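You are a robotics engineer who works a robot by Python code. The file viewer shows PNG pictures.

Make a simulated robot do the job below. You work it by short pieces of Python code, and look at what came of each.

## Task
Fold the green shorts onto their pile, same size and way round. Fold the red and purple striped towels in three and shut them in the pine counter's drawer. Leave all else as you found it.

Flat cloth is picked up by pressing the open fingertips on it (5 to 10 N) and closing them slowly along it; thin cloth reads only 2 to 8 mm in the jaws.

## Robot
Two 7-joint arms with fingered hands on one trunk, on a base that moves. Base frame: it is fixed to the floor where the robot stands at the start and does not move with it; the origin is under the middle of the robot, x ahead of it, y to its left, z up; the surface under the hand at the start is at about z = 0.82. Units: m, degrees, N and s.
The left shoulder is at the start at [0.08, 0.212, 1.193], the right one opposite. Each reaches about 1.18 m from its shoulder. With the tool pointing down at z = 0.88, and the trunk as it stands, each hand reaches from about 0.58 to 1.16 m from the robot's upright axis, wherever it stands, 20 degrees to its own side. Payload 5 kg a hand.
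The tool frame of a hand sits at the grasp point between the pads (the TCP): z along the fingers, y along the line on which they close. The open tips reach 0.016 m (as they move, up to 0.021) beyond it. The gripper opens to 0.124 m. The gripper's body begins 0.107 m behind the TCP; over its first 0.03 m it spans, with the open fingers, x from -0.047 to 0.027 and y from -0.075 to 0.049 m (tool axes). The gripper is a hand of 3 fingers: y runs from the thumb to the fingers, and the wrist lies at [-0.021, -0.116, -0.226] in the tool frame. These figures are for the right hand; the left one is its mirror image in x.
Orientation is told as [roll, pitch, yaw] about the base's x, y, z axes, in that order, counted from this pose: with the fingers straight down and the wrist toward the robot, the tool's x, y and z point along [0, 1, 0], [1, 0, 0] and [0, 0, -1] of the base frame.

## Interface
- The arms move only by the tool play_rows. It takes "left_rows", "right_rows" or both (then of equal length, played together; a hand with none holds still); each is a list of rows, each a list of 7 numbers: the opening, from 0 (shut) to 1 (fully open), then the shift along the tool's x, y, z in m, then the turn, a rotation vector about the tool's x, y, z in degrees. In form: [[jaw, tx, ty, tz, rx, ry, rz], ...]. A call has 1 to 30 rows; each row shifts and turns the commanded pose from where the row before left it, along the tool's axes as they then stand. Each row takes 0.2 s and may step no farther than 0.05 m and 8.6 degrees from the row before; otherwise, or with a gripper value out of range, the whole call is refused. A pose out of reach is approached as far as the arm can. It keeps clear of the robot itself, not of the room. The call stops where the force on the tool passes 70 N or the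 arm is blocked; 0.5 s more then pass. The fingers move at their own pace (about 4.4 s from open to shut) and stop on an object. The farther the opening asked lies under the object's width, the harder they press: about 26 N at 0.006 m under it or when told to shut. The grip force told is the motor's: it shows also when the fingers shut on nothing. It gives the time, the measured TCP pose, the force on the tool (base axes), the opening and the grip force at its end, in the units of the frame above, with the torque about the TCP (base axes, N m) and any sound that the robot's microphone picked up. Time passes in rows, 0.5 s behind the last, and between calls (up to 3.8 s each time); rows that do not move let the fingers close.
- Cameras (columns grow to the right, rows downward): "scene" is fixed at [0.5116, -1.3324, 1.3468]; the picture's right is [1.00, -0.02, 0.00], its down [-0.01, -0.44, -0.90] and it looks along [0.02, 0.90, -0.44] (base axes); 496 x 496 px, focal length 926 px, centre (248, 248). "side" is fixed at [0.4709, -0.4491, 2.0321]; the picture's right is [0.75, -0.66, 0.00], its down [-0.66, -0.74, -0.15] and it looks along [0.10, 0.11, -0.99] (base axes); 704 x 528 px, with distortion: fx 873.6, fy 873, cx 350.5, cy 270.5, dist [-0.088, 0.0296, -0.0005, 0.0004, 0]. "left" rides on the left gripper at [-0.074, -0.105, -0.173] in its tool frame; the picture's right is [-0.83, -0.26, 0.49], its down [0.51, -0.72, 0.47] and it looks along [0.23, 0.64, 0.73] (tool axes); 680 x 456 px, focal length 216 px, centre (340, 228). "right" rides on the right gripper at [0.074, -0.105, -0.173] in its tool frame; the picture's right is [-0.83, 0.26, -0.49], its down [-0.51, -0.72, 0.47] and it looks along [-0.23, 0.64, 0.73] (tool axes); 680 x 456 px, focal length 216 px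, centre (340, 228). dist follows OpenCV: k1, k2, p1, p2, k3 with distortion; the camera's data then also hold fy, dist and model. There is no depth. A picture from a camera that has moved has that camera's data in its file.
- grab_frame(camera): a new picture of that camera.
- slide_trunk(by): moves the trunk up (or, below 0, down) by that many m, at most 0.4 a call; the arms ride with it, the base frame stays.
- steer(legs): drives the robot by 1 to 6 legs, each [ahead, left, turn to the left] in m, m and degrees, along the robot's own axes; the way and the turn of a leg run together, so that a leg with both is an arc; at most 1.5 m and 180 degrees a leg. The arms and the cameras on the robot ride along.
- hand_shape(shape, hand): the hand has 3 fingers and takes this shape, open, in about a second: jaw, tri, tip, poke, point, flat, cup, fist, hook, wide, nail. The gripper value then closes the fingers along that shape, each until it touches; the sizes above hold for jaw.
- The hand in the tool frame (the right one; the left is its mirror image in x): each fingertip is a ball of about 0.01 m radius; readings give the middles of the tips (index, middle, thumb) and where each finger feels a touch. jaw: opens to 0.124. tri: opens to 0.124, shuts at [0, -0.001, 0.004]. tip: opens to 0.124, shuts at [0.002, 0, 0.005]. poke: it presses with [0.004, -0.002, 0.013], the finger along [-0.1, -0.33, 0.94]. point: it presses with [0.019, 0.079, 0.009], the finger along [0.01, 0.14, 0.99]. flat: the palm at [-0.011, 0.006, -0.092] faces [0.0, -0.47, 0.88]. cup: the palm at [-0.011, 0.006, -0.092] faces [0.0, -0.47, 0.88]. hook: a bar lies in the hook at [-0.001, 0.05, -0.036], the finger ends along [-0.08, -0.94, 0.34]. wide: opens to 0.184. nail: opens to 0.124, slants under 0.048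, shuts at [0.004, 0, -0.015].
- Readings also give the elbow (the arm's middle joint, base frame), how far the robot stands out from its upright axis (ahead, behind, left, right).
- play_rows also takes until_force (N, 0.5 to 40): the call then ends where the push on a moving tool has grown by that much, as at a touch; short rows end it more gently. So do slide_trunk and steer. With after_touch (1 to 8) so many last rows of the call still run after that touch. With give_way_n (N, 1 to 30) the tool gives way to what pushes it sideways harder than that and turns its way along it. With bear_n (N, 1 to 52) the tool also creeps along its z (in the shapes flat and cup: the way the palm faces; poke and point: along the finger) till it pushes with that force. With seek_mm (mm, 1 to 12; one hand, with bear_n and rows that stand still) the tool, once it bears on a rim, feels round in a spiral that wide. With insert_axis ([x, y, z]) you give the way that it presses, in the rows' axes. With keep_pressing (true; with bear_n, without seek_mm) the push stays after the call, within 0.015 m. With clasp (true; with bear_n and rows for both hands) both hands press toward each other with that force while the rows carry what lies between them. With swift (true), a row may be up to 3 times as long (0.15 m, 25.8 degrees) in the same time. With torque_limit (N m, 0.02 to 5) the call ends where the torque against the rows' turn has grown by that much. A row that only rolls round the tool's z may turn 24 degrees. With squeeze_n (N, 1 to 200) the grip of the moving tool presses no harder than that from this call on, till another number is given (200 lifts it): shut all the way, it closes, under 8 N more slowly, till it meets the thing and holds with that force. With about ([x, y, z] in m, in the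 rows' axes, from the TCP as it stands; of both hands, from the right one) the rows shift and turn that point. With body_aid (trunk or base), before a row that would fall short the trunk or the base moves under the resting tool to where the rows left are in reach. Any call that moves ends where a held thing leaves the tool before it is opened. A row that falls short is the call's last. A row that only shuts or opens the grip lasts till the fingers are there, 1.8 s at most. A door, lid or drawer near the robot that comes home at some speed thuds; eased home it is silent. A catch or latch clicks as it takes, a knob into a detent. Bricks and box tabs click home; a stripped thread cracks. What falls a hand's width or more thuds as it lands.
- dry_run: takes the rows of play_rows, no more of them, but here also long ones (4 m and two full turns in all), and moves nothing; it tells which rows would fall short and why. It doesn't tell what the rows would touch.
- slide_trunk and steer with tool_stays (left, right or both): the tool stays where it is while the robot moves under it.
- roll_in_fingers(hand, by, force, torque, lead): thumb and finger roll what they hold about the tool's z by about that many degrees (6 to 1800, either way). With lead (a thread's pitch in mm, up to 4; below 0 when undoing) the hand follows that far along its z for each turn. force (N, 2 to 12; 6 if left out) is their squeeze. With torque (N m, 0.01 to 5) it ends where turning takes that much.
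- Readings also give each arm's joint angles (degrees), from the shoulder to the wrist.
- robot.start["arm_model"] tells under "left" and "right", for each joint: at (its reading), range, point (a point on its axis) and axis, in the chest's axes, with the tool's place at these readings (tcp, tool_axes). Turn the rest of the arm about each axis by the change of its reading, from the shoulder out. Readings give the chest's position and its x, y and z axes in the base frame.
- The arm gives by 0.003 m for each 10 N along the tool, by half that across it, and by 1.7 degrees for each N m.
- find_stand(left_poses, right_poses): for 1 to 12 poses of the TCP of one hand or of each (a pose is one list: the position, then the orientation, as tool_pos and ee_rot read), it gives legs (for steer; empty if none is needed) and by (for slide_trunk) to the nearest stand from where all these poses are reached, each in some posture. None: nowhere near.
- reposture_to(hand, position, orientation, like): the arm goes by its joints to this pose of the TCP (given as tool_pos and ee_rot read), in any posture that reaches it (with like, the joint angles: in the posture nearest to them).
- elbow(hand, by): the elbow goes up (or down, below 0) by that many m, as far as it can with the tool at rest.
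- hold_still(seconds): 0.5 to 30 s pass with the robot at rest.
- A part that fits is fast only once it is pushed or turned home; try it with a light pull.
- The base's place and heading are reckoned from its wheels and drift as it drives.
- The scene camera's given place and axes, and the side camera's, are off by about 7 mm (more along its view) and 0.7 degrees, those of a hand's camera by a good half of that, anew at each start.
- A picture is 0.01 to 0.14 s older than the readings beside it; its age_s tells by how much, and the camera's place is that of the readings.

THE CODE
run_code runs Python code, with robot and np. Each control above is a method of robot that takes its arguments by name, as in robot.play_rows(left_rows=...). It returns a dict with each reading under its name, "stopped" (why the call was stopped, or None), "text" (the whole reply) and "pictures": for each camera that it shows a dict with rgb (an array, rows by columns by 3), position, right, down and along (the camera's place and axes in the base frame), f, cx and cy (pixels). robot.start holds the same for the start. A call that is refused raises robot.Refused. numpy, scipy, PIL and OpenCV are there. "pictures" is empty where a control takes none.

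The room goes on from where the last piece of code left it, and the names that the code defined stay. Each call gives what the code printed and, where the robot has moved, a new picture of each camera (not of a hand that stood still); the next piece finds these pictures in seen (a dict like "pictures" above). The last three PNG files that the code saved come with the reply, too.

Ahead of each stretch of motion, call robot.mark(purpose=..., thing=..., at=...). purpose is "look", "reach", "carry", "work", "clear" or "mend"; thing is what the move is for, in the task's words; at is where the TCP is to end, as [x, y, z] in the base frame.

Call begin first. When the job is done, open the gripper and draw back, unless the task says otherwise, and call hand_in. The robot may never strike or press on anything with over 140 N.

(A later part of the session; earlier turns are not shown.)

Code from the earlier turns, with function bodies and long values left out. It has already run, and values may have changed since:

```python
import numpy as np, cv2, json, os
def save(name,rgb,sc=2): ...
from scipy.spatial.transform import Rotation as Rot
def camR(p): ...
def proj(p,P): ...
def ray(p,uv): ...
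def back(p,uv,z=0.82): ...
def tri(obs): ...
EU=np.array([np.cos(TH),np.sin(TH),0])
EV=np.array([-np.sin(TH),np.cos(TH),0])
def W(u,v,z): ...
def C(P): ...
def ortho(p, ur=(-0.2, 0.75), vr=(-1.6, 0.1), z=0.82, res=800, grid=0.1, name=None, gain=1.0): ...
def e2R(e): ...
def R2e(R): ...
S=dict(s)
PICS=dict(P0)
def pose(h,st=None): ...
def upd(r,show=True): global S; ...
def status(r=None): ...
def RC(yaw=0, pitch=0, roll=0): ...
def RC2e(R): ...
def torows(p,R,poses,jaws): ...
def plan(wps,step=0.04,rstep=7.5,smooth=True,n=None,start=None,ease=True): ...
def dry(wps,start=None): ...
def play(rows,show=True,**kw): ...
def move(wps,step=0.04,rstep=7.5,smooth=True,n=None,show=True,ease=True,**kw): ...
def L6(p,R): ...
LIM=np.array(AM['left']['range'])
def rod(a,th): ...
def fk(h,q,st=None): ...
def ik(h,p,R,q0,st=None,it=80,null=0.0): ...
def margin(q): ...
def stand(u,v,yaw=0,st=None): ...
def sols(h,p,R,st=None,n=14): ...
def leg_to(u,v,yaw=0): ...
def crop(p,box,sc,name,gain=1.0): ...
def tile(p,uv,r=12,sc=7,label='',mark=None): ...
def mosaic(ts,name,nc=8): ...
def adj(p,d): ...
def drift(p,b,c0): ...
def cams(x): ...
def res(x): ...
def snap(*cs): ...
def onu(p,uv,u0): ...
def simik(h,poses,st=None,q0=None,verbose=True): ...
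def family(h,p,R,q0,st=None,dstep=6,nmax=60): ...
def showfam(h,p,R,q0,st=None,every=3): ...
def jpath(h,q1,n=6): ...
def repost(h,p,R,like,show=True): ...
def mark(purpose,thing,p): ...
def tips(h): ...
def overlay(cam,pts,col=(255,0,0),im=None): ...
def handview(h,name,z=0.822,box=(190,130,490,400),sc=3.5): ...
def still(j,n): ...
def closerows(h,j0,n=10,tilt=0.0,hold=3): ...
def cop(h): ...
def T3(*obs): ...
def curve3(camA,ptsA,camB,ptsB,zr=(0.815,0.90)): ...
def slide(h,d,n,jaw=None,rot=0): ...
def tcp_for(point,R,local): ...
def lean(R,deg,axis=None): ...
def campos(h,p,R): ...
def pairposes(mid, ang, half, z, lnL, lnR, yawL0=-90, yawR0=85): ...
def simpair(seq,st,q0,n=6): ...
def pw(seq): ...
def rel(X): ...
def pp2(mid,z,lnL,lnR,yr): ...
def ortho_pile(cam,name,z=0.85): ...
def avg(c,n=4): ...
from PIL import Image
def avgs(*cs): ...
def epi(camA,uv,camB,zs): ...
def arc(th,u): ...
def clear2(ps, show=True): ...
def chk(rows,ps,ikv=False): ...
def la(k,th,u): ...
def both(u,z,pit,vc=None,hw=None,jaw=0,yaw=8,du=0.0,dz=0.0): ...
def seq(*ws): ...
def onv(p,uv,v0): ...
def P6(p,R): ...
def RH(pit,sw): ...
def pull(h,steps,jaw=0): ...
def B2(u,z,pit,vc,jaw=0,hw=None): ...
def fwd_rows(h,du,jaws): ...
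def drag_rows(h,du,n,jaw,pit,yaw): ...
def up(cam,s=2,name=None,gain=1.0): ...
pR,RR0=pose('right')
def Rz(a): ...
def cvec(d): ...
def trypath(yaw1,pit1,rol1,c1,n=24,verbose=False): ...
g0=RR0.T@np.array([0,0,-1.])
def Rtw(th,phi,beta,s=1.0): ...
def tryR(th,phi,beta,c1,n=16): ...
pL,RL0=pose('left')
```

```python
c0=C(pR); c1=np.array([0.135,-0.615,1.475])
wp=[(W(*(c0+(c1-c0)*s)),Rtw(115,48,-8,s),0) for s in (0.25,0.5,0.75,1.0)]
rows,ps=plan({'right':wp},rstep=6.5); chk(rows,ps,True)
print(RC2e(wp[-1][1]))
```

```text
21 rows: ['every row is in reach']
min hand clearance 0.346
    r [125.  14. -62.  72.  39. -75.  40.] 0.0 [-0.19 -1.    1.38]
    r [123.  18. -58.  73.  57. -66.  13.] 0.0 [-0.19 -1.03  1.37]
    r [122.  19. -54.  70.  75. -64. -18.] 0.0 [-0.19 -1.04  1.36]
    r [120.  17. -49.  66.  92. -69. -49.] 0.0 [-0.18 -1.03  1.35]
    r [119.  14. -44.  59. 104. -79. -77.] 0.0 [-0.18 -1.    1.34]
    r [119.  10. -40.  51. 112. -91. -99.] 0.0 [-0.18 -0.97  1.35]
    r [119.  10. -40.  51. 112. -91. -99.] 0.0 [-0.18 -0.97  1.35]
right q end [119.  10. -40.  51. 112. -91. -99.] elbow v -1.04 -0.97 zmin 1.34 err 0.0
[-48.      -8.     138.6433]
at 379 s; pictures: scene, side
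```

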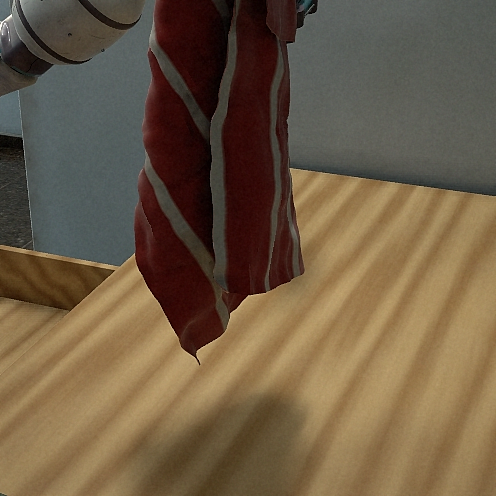

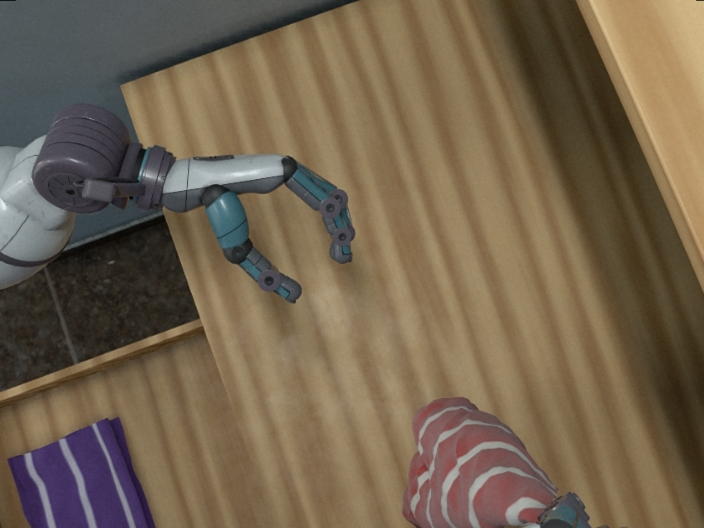

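```python
mark('work','red striped towel',W(*c1))
r=play(rows)
snap()
crop(PICS['scene'],(0,0,300,400),2.5,'a.png',1.5)
crop(PICS['side'],(230,330,560,528),3.5,'c.png',1.0)
crop(PICS['left'],(300,150,680,456),3,'b.png',1.2)
```

```text
t 383.4 stopped: None base [-0.3968, -0.2886, -20.3]
  L C [ 0.16   -0.4003  1.1497] rpyC [-71.9   0.   18.1] F [0.3, 0.0, 0.0] open 0.0426 gf 0.1 q [58.9, 32.0, -1.0, 91.8, 70.4, -58.8, 48.7] elb [-0.39 -0.24  0.96]
  R C [ 0.1348 -0.6153  1.4754] rpyC [-47.7  -8.  138.9] F [-0.5, -0.9, -0.8] open 0.0 gf 26.0 q [119.5, 9.9, -39.7, 50.0, 111.2, -91.9, -99.1] elb [-0.18 -0.97  1.35]
at 384 s; pictures: scene, right, side, a.png, c.png, b.png
```

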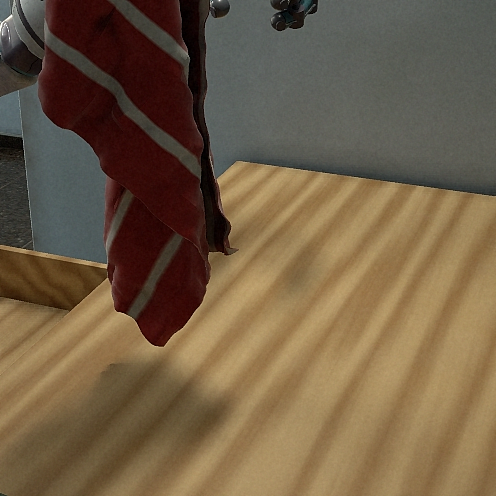

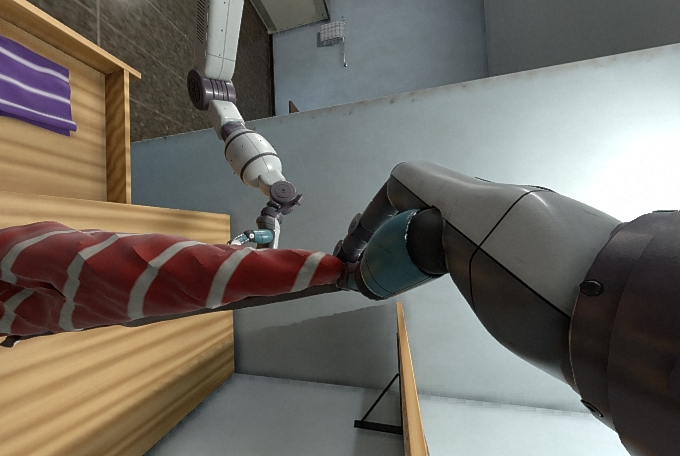

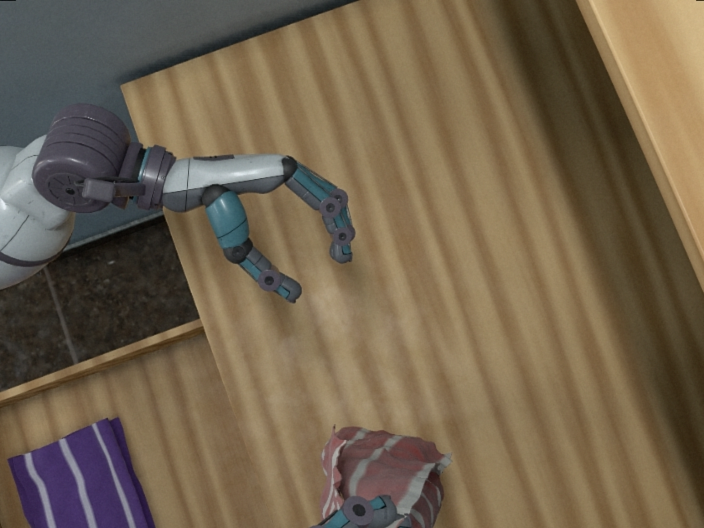

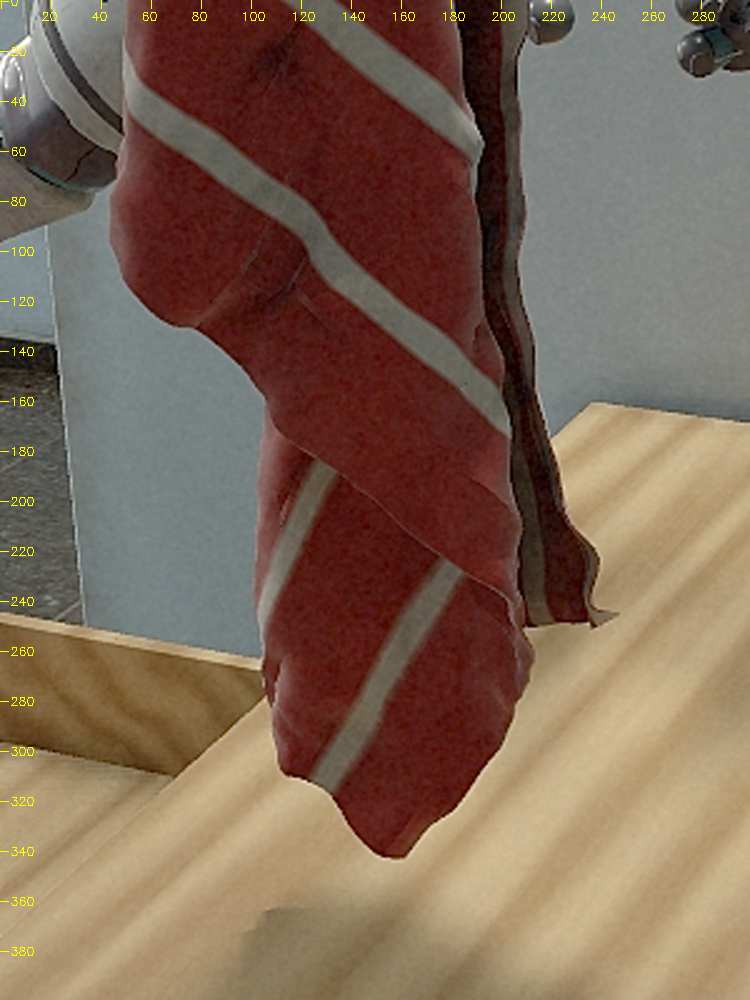

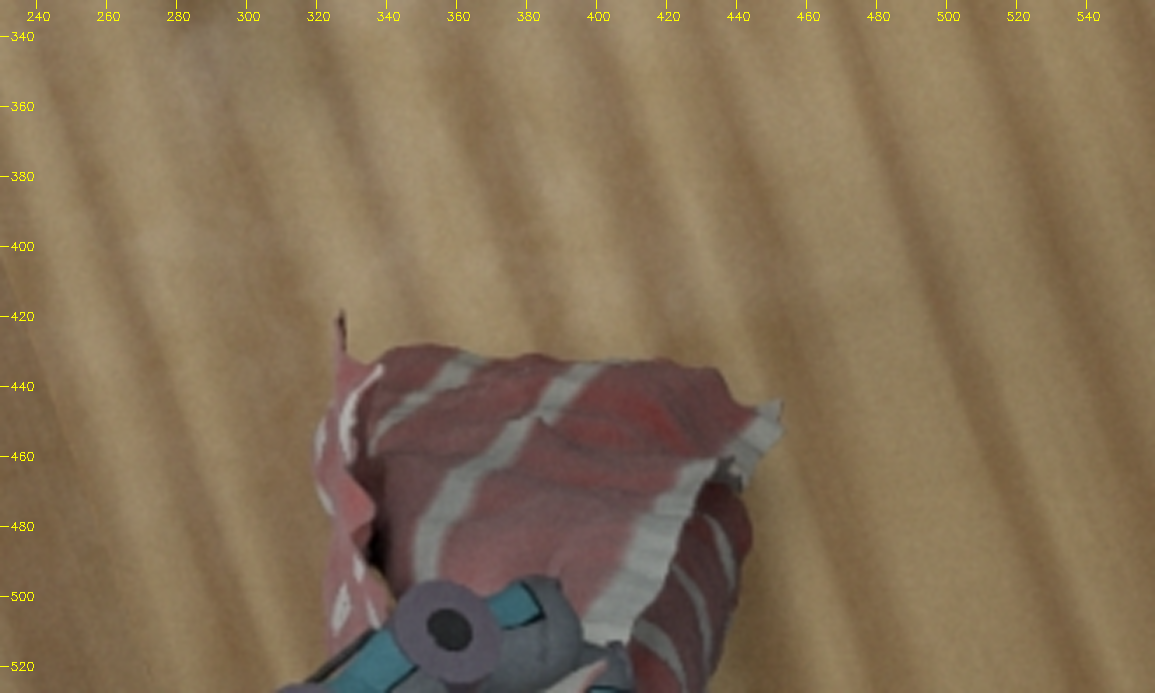

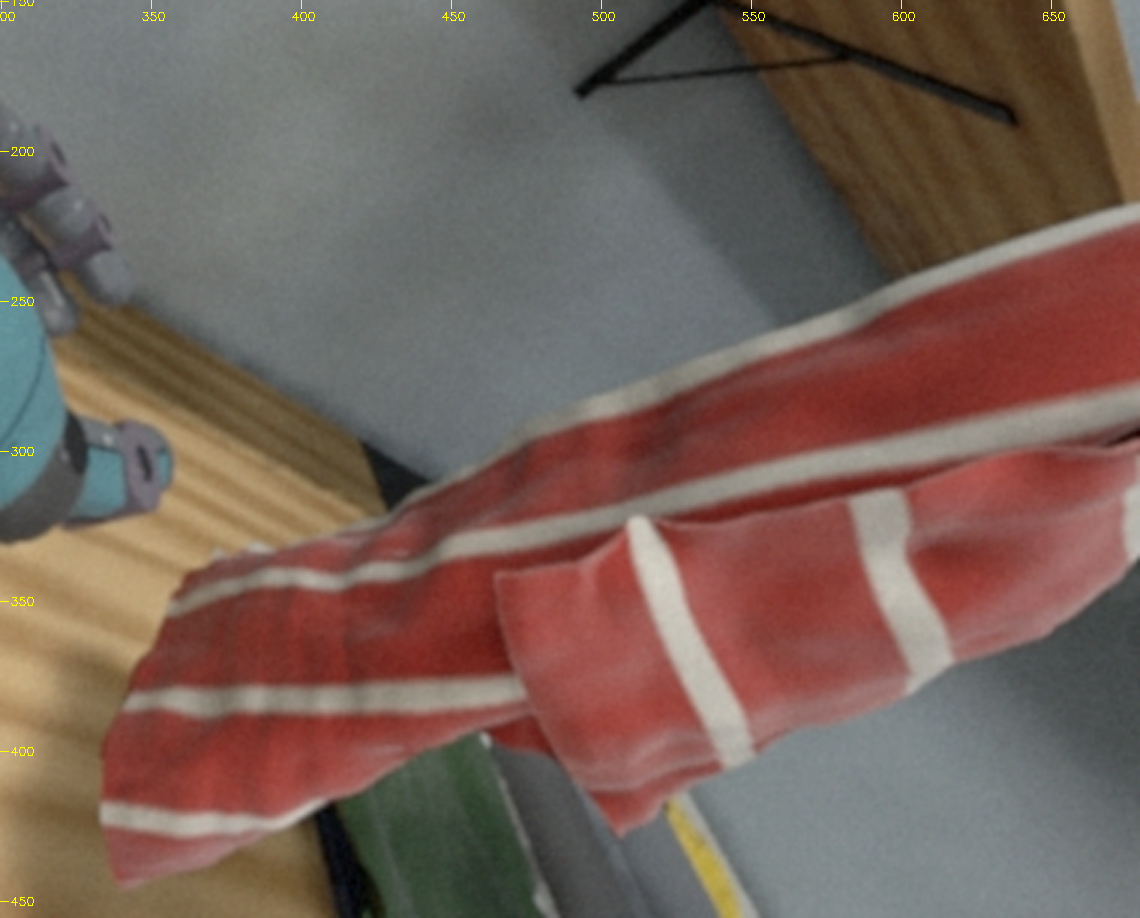

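```python
print(T3(('left',(465,341)),('side',(327,419))))
ims=[]
for k in range(3):
    snap('side','left')
    ims.append(np.hstack([crop(PICS['side'],(280,380,480,528),3,None),crop(PICS['left'],(430,290,630,438),3,None)]))
Image.fromarray(np.vstack(ims)).save('a.png')
```

```text
(array([ 0.1246, -0.5453,  1.1781]), array([0.0001, 0.0001]))
at 387 s; pictures: a.png
```

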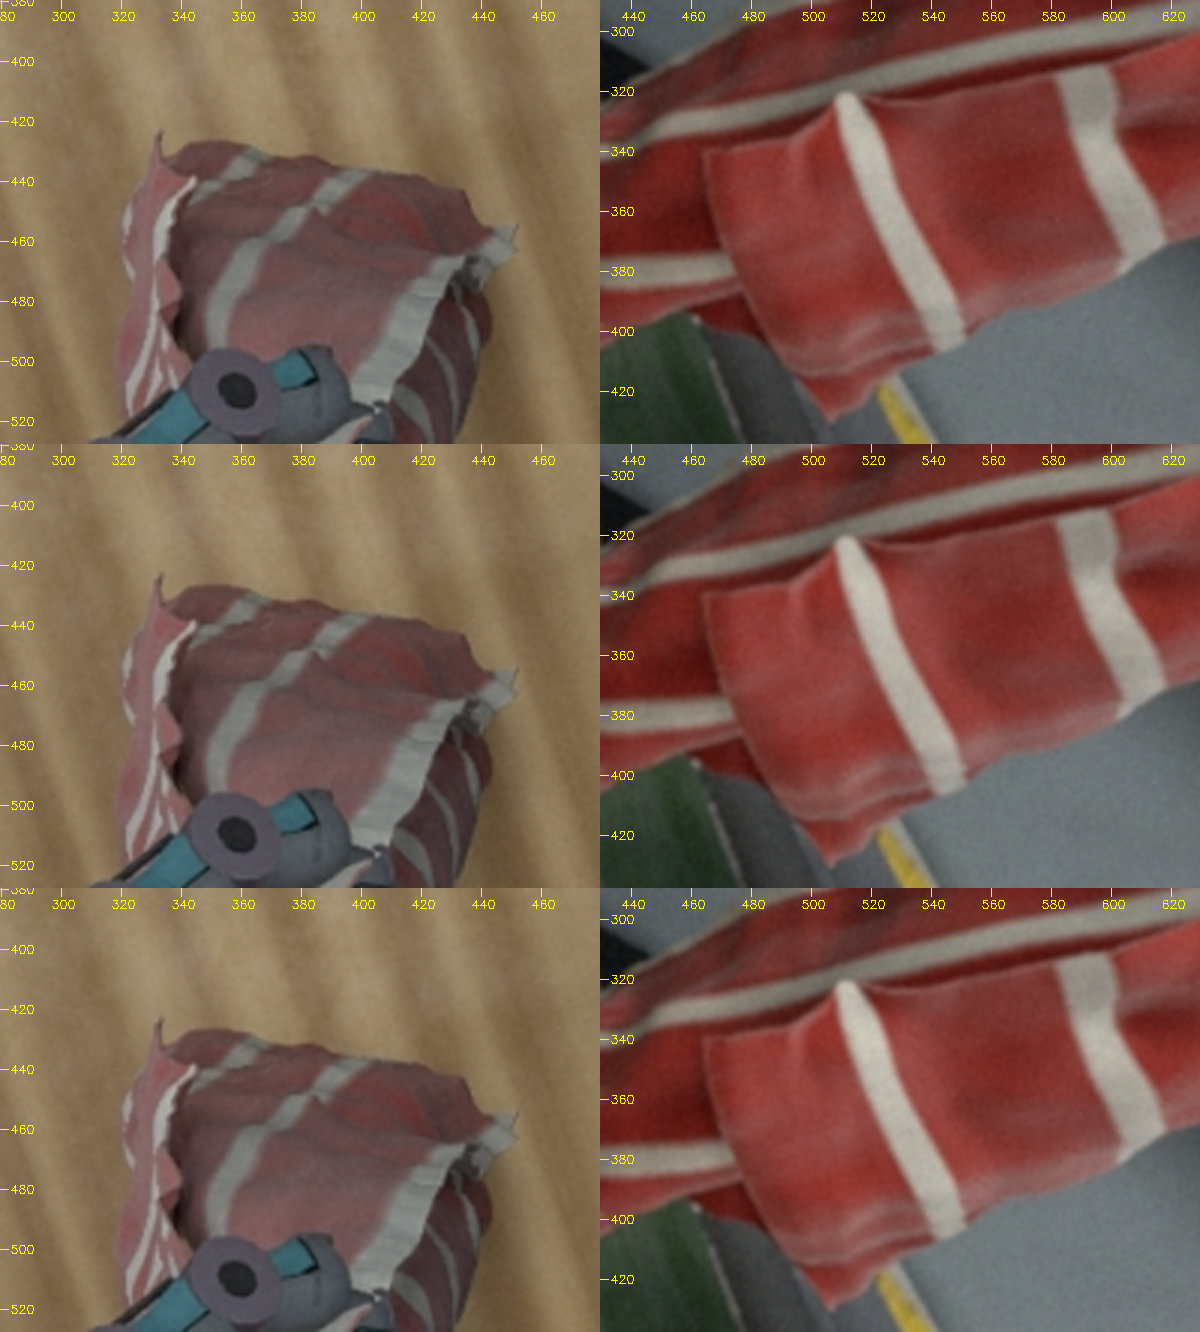

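```python
snap()
crop(PICS['side'],(300,405,400,528),8,'a.png',1.1)
crop(PICS['left'],(430,290,630,440),6,'b.png',1.2)
crop(PICS['scene'],(0,0,300,200),4,'c.png',1.6)
```

```text
at 387 s; pictures: a.png, b.png, c.png
```

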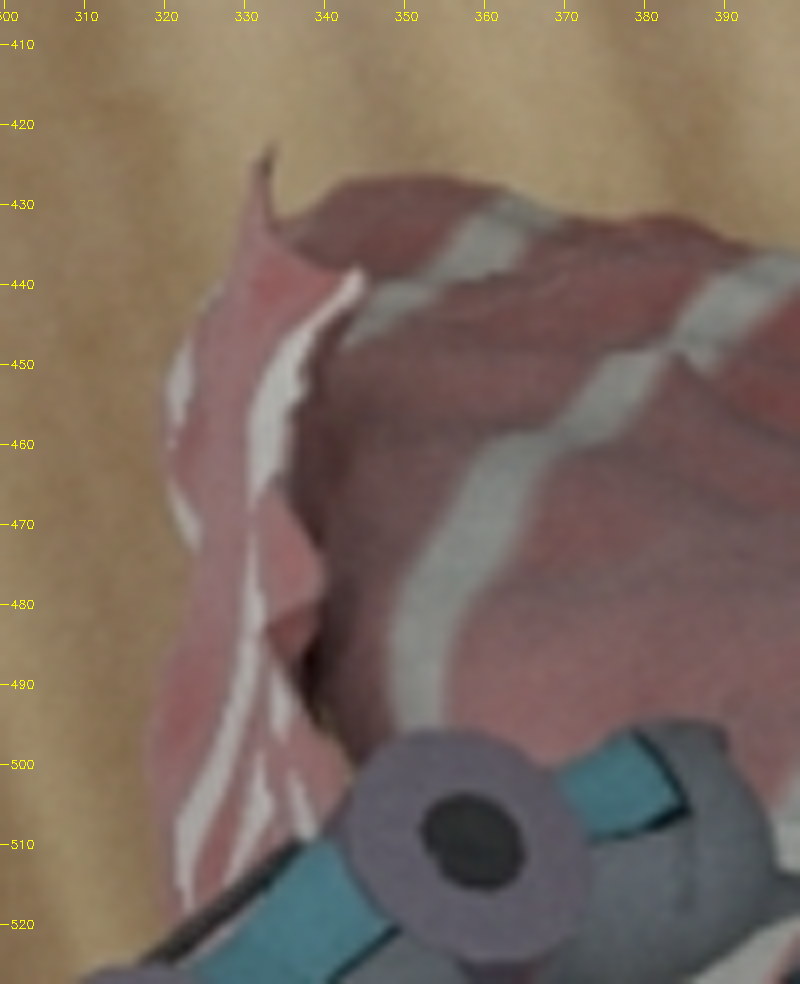

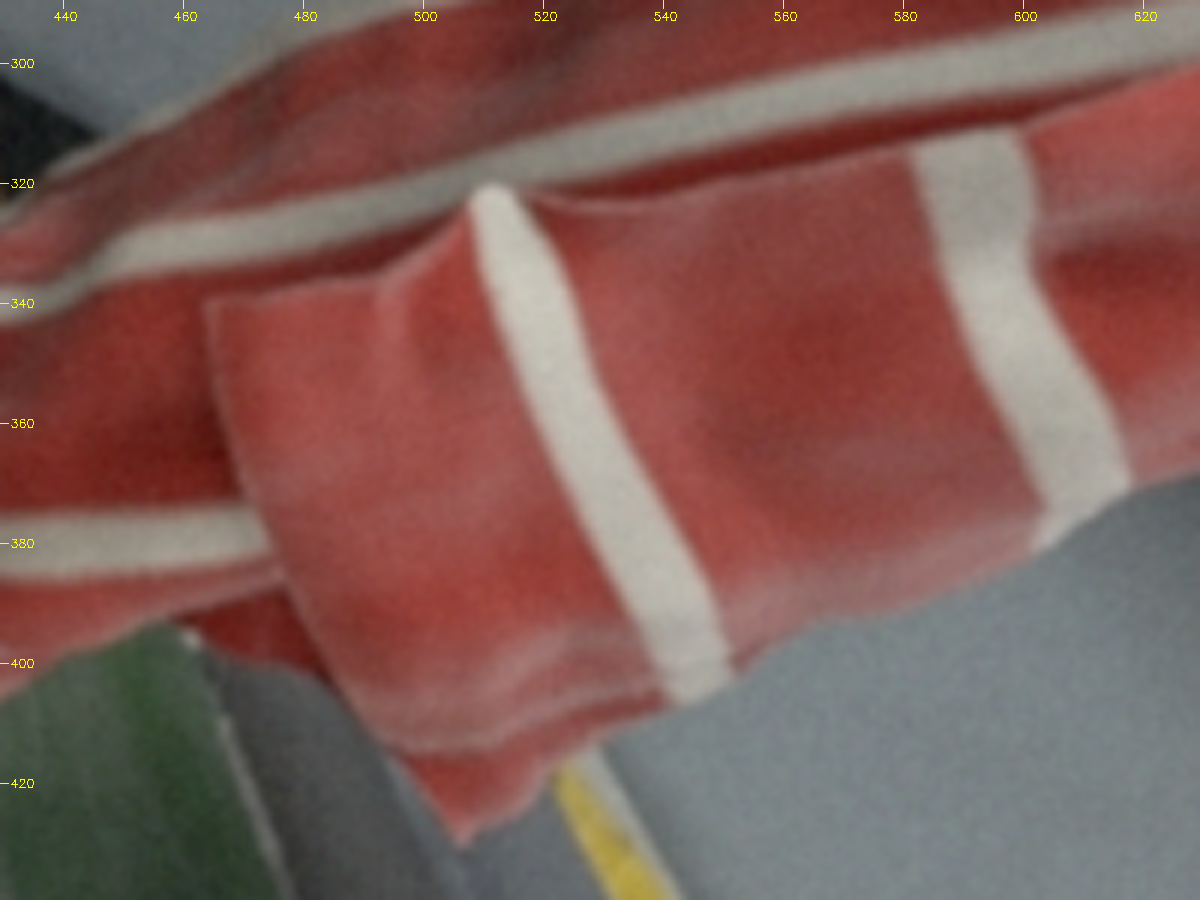

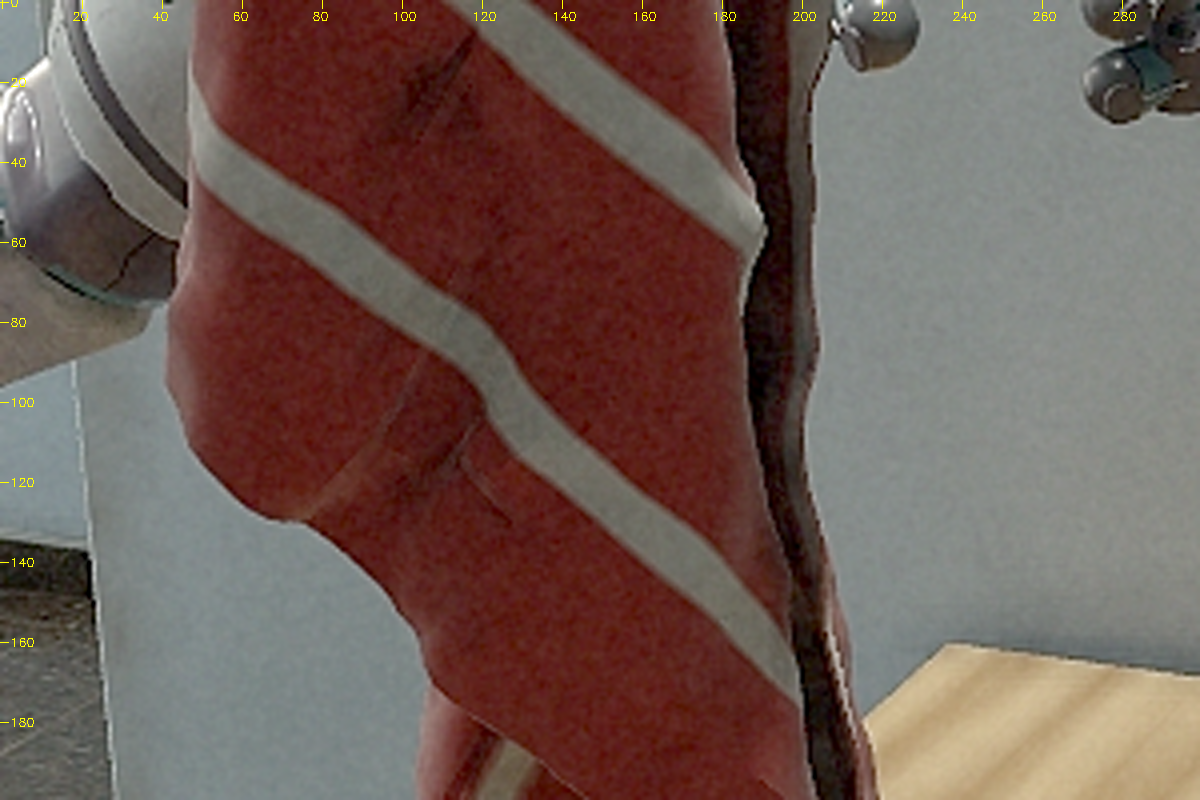

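```python
Rc=T3(('left',(464.5,339.5)),('side',(333,423))); print('R',Rc)
print('stripe5 end',T3(('left',(511,320.5)),('side',(344,439))))
print('edge mid',T3(('left',(493,335)),('side',(333.5,434))))
print('long edge'); curve3(PICS['left'],[(467,360),(472,375),(480,392),(490,410)],PICS['side'],[(333,423),(330,430),(327,440),(322,446),(320,456),(321,470)],zr=(1.10,1.20))
print('stripe5'); curve3(PICS['left'],[(515,335),(522,355),(532,378),(543,398)],PICS['side'],[(344,439),(337,447),(333,457),(332,470),(331,485),(327,500),(322,515)],zr=(1.15,1.26))
print('core stripe2'); curve3(PICS['left'],[(400,343),(450,331),(500,321),(550,312)],PICS['side'],[(400,437),(385,447),(368,458),(358,468),(352,480),(352,497)],zr=(0.95,1.35))
print('core stripe3'); curve3(PICS['left'],[(345,384),(400,383),(440,381),(470,379)],PICS['side'],[(364,430),(355,439),(344,446),(338,452)],zr=(0.9,1.25))
print('Q',T3(('side',(451,457)),('scene',(238,250))))
```

```text
R (array([ 0.1286, -0.551 ,  1.1761]), array([0., 0.]))
stripe5 end (array([ 0.1344, -0.5676,  1.2219]), array([0.0002, 0.0002]))
edge mid (array([ 0.1261, -0.5605,  1.2012]), array([0., 0.]))
long edge
(467, 360) [ 0.116 -0.565  1.164] 0.4
(472, 375) [ 0.106 -0.576  1.158] 0.3
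(480, 392) [ 0.095 -0.593  1.151] 5.6
(490, 410) [ 0.081 -0.596  1.152] 20.8
stripe5
(515, 335) [ 0.124 -0.574  1.216] 0.1
(522, 355) [ 0.113 -0.591  1.208] 1.0
(532, 378) [ 0.099 -0.614  1.199] 0.5
(543, 398) [ 0.086 -0.628  1.194] 3.6
core stripe2
(400, 343) [ 0.178 -0.594  1.065] 0.7
(450, 331) [ 0.163 -0.593  1.148] 0.1
(500, 321) [ 0.151 -0.597  1.206] 4.9
(550, 312) [ 0.146 -0.612  1.251] 21.5
core stripe3
(345, 384) [ 0.15  -0.577  0.951] 0.2
(400, 383) [ 0.125 -0.582  1.059] 0.5
(440, 381) [ 0.114 -0.586  1.114] 8.4
(470, 379) [ 0.107 -0.587  1.149] 17.4
Q (array([ 0.2409, -0.6385,  0.9926]), array([0.0019, 0.0019]))
at 387 s; pictures: none, as the robot has not moved
```

```python
RG=RC(-32,0,-63); zc=cvec(RG[:,2]); print(zc.round(2),cvec(RG[:,1]).round(2),cvec(RG[:,0]).round(2))
Pp=np.array([0.118,-0.574,1.187])-np.array([0.005,0.009,0])*0.5
pre=Pp-0.062*zc; print(pre)
rows,ps=plan({'left':[(W(0.165,-0.47,1.205),RC(-15,0,-66),0.32),(W(*pre),RG,0.32)]},step=0.03); chk(rows,ps,True)
```

```text
[-0.47 -0.76 -0.45] [ 0.85 -0.53  0.  ] [ 0.24  0.39 -0.89]
[ 0.1448 -0.5317  1.2151]
8 rows: ['every row is in reach']
min hand clearance 0.216
    l [ 61.  32.  -2.  89.  74. -61.  45.] 0.0 [-0.38 -0.24  0.98]
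    l [ 66.  32.  -4.  84.  80. -66.  39.] 0.0 [-0.36 -0.24  1.  ]
    l [ 71.  31.  -6.  79.  85. -71.  33.] 0.0 [-0.33 -0.24  1.02]
    l [ 75.  30.  -8.  74.  88. -77.  28.] 0.0 [-0.31 -0.25  1.04]
    l [ 80.  28. -10.  68.  91. -82.  23.] 0.0 [-0.28 -0.27  1.07]
    l [ 83.  26. -12.  64.  93. -87.  18.] 0.0 [-0.27 -0.28  1.09]
    l [ 86.  24. -14.  60.  94. -92.  15.] 0.0 [-0.25 -0.3   1.1 ]
    l [ 87.  23. -15.  59.  95. -94.  13.] 0.0 [-0.24 -0.31  1.11]
    l [ 87.  23. -15.  59.  95. -94.  13.] 0.0 [-0.24 -0.31  1.11]
left q end [ 87.  23. -15.  59.  95. -94.  13.] elbow v -0.31 -0.24 zmin 0.98 err 0.0
at 387 s; pictures: scene, side
```

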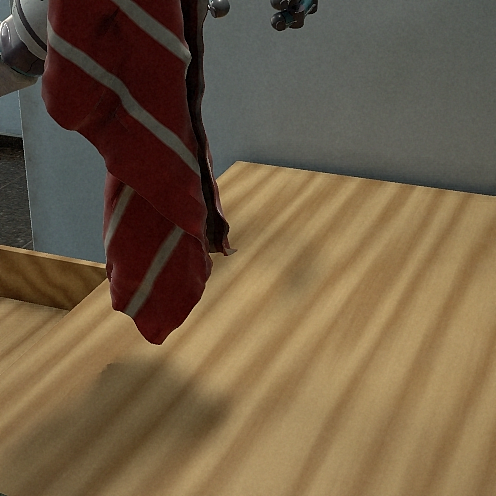

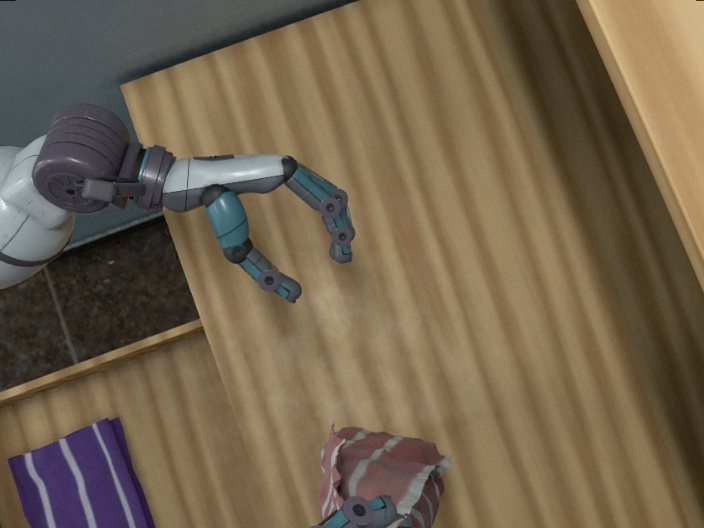

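```python
mark('reach','red striped towel',W(*Pp))
r=play(rows)
snap()
tp=tips('left'); print(C(tp).round(3)); print(proj(PICS['side'],tp).round(0),proj(PICS['left'],tp).round(0))
crop(PICS['side'],(260,330,440,528),5,'a.png',1.1)
crop(PICS['left'],(260,180,520,400),4.5,'b.png',1.2)
```

```text
t 389.3 stopped: None base [-0.3968, -0.2886, -20.3]
  L C [ 0.1446 -0.5312  1.2152] rpyC [-62.9  -0.1 -32. ] F [0.4, 0.3, -0.3] open 0.041 gf 0.1 q [87.3, 22.6, -14.4, 59.2, 94.5, -94.3, 13.1] elb [-0.24 -0.31  1.11]
  R C [ 0.1348 -0.6155  1.4751] rpyC [-47.7  -8.  138.8] F [-0.5, -0.8, -0.1] open 0.0 gf 26.4 q [119.5, 9.9, -39.7, 50.1, 111.1, -91.8, -99.0] elb [-0.18 -0.97  1.35]
[[ 0.165  0.172  0.117]
 [-0.553 -0.545 -0.518]
 [-0.077 -0.525  1.214]]
[[370. 412.]
 [373. 401.]
 [308. 394.]] [[339. 245.]
 [321. 255.]
 [348. 301.]]
at 390 s; pictures: scene, left, side, a.png, b.png
```

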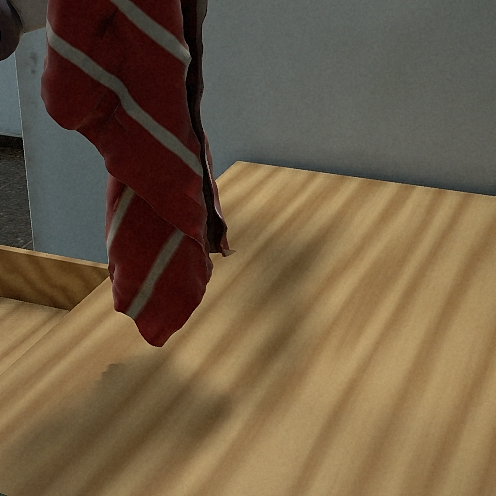

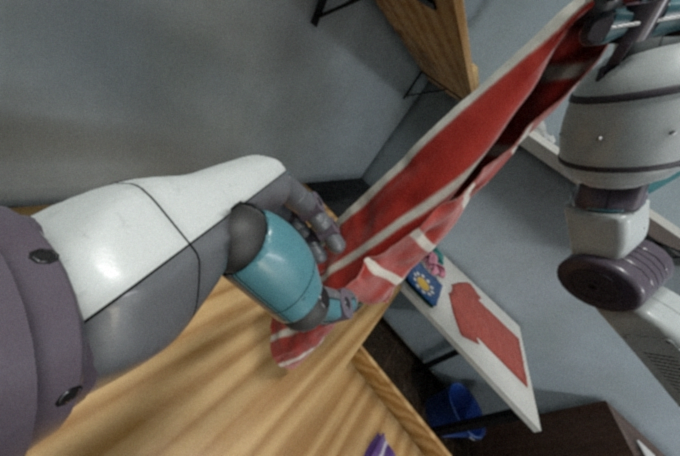

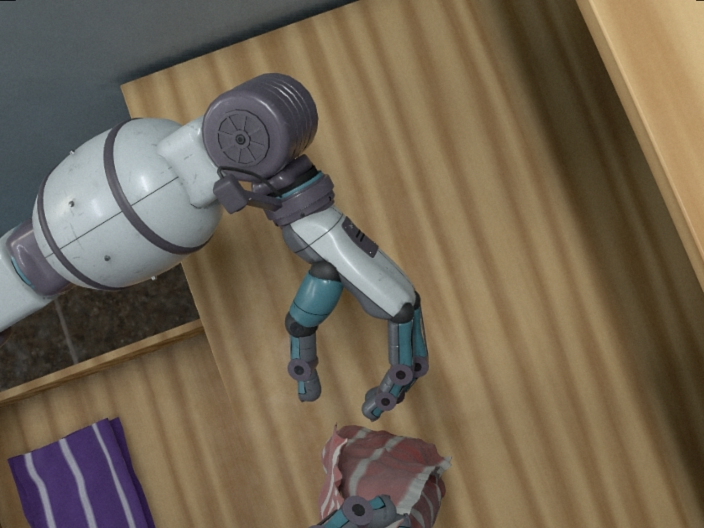

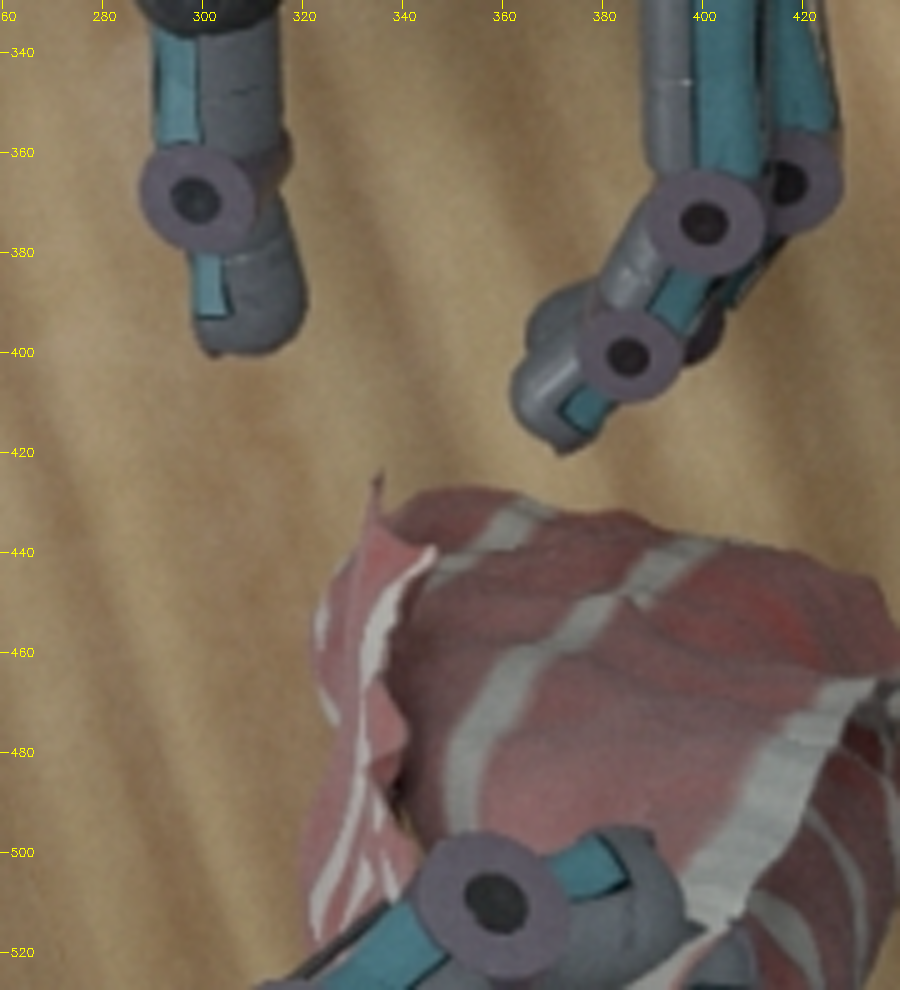

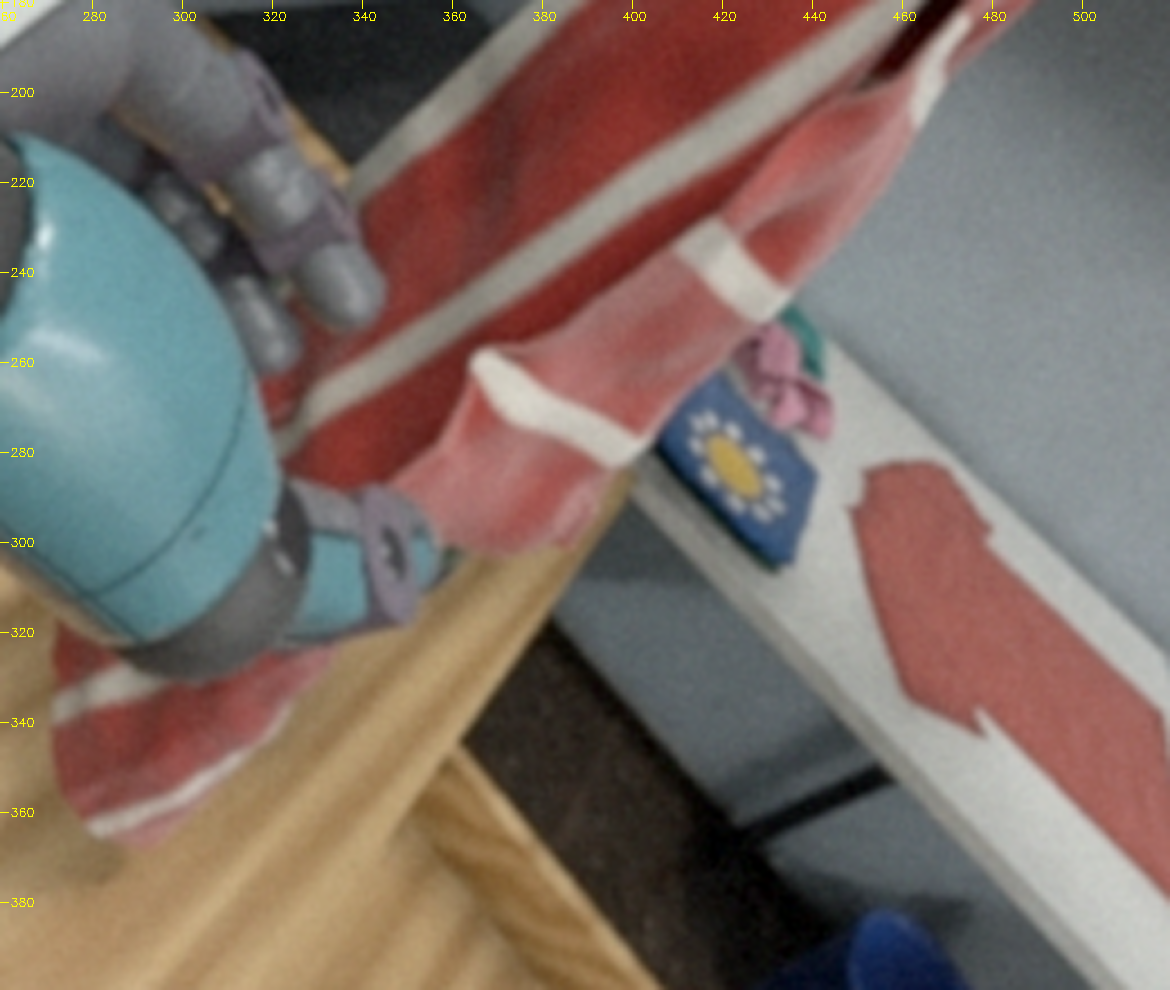

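```python
s5=T3(('left',(368,257.5)),('side',(346,439))); print(s5)
it=T3(('left',(336,243)),('side',(371.5,407.5))); print('index tip',it,C(tp[0]))
Rn=C(back(PICS['side'],(335.5,424),1.176)); print('R',Rn,proj(PICS['left'],W(*Rn)))
off=it[0]-C(tp[0]); print(off)
p,R=pose('left')
for nm,X in [('R',Rn),('s5',s5[0]),('long',np.array([0.108,-0.578,1.158]))]: print(nm,(R.T@(W(*(X-np.array([0.001,0.003,0])))-p)).round(4))
```

```text
(array([ 0.1359, -0.5682,  1.2265]), array([0.0002, 0.0002]))
index tip (array([ 0.168 , -0.5497,  1.222 ]), array([0.0001, 0.0001])) [ 0.165  -0.5532  1.2202]
R [ 0.1305 -0.5528  1.176 ] [338.5986 292.443 ]
[0.003  0.0035 0.0018]
R [0.0218 0.0001 0.0435]
s5 [-0.0278  0.0129  0.0296]
long [ 0.0226 -0.0057  0.0814]
at 390 s; pictures: none, as the robot has not moved
```

```python
rows=[[0.28,-0.001,0,0.016,0,0,0],[0.25,-0.001,-0.001,0.018,0,0,0],[0.22,0,-0.001,0.014,0,0,0],[0.18,0,0,0.009,0,0,0]]+[[j,0,0,0,0,0,0] for j in (0.14,0.10,0.06,0.03,0,0,0)]
r=play({'left':rows})
snap()
print([l for l in r['text'].split('\n') if 'touch' in l])
crop(PICS['side'],(260,330,440,528),5,'a.png',1.1)
crop(PICS['left'],(260,180,520,400),4.5,'b.png',1.2)
```

```text
t 393.8 stopped: None base [-0.3968, -0.2886, -20.4]
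  L C [ 0.1155 -0.574   1.1913] rpyC [-63.1  -0.2 -32. ] F [0.5, 0.2, 0.2] open 0.005 gf 26.2 q [81.0, 21.8, -14.1, 69.3, 93.9, -91.0, 17.7] elb [-0.26 -0.32  1.06]
  R C [ 0.1347 -0.6154  1.4752] rpyC [-47.7  -8.  138.8] F [-0.9, -0.8, -0.2] open 0.0 gf 26.1 q [119.5, 9.9, -39.7, 50.1, 111.1, -91.8, -99.0] elb [-0.18 -0.97  1.35]
[]
at 394 s; pictures: scene, left, side, a.png, b.png
```

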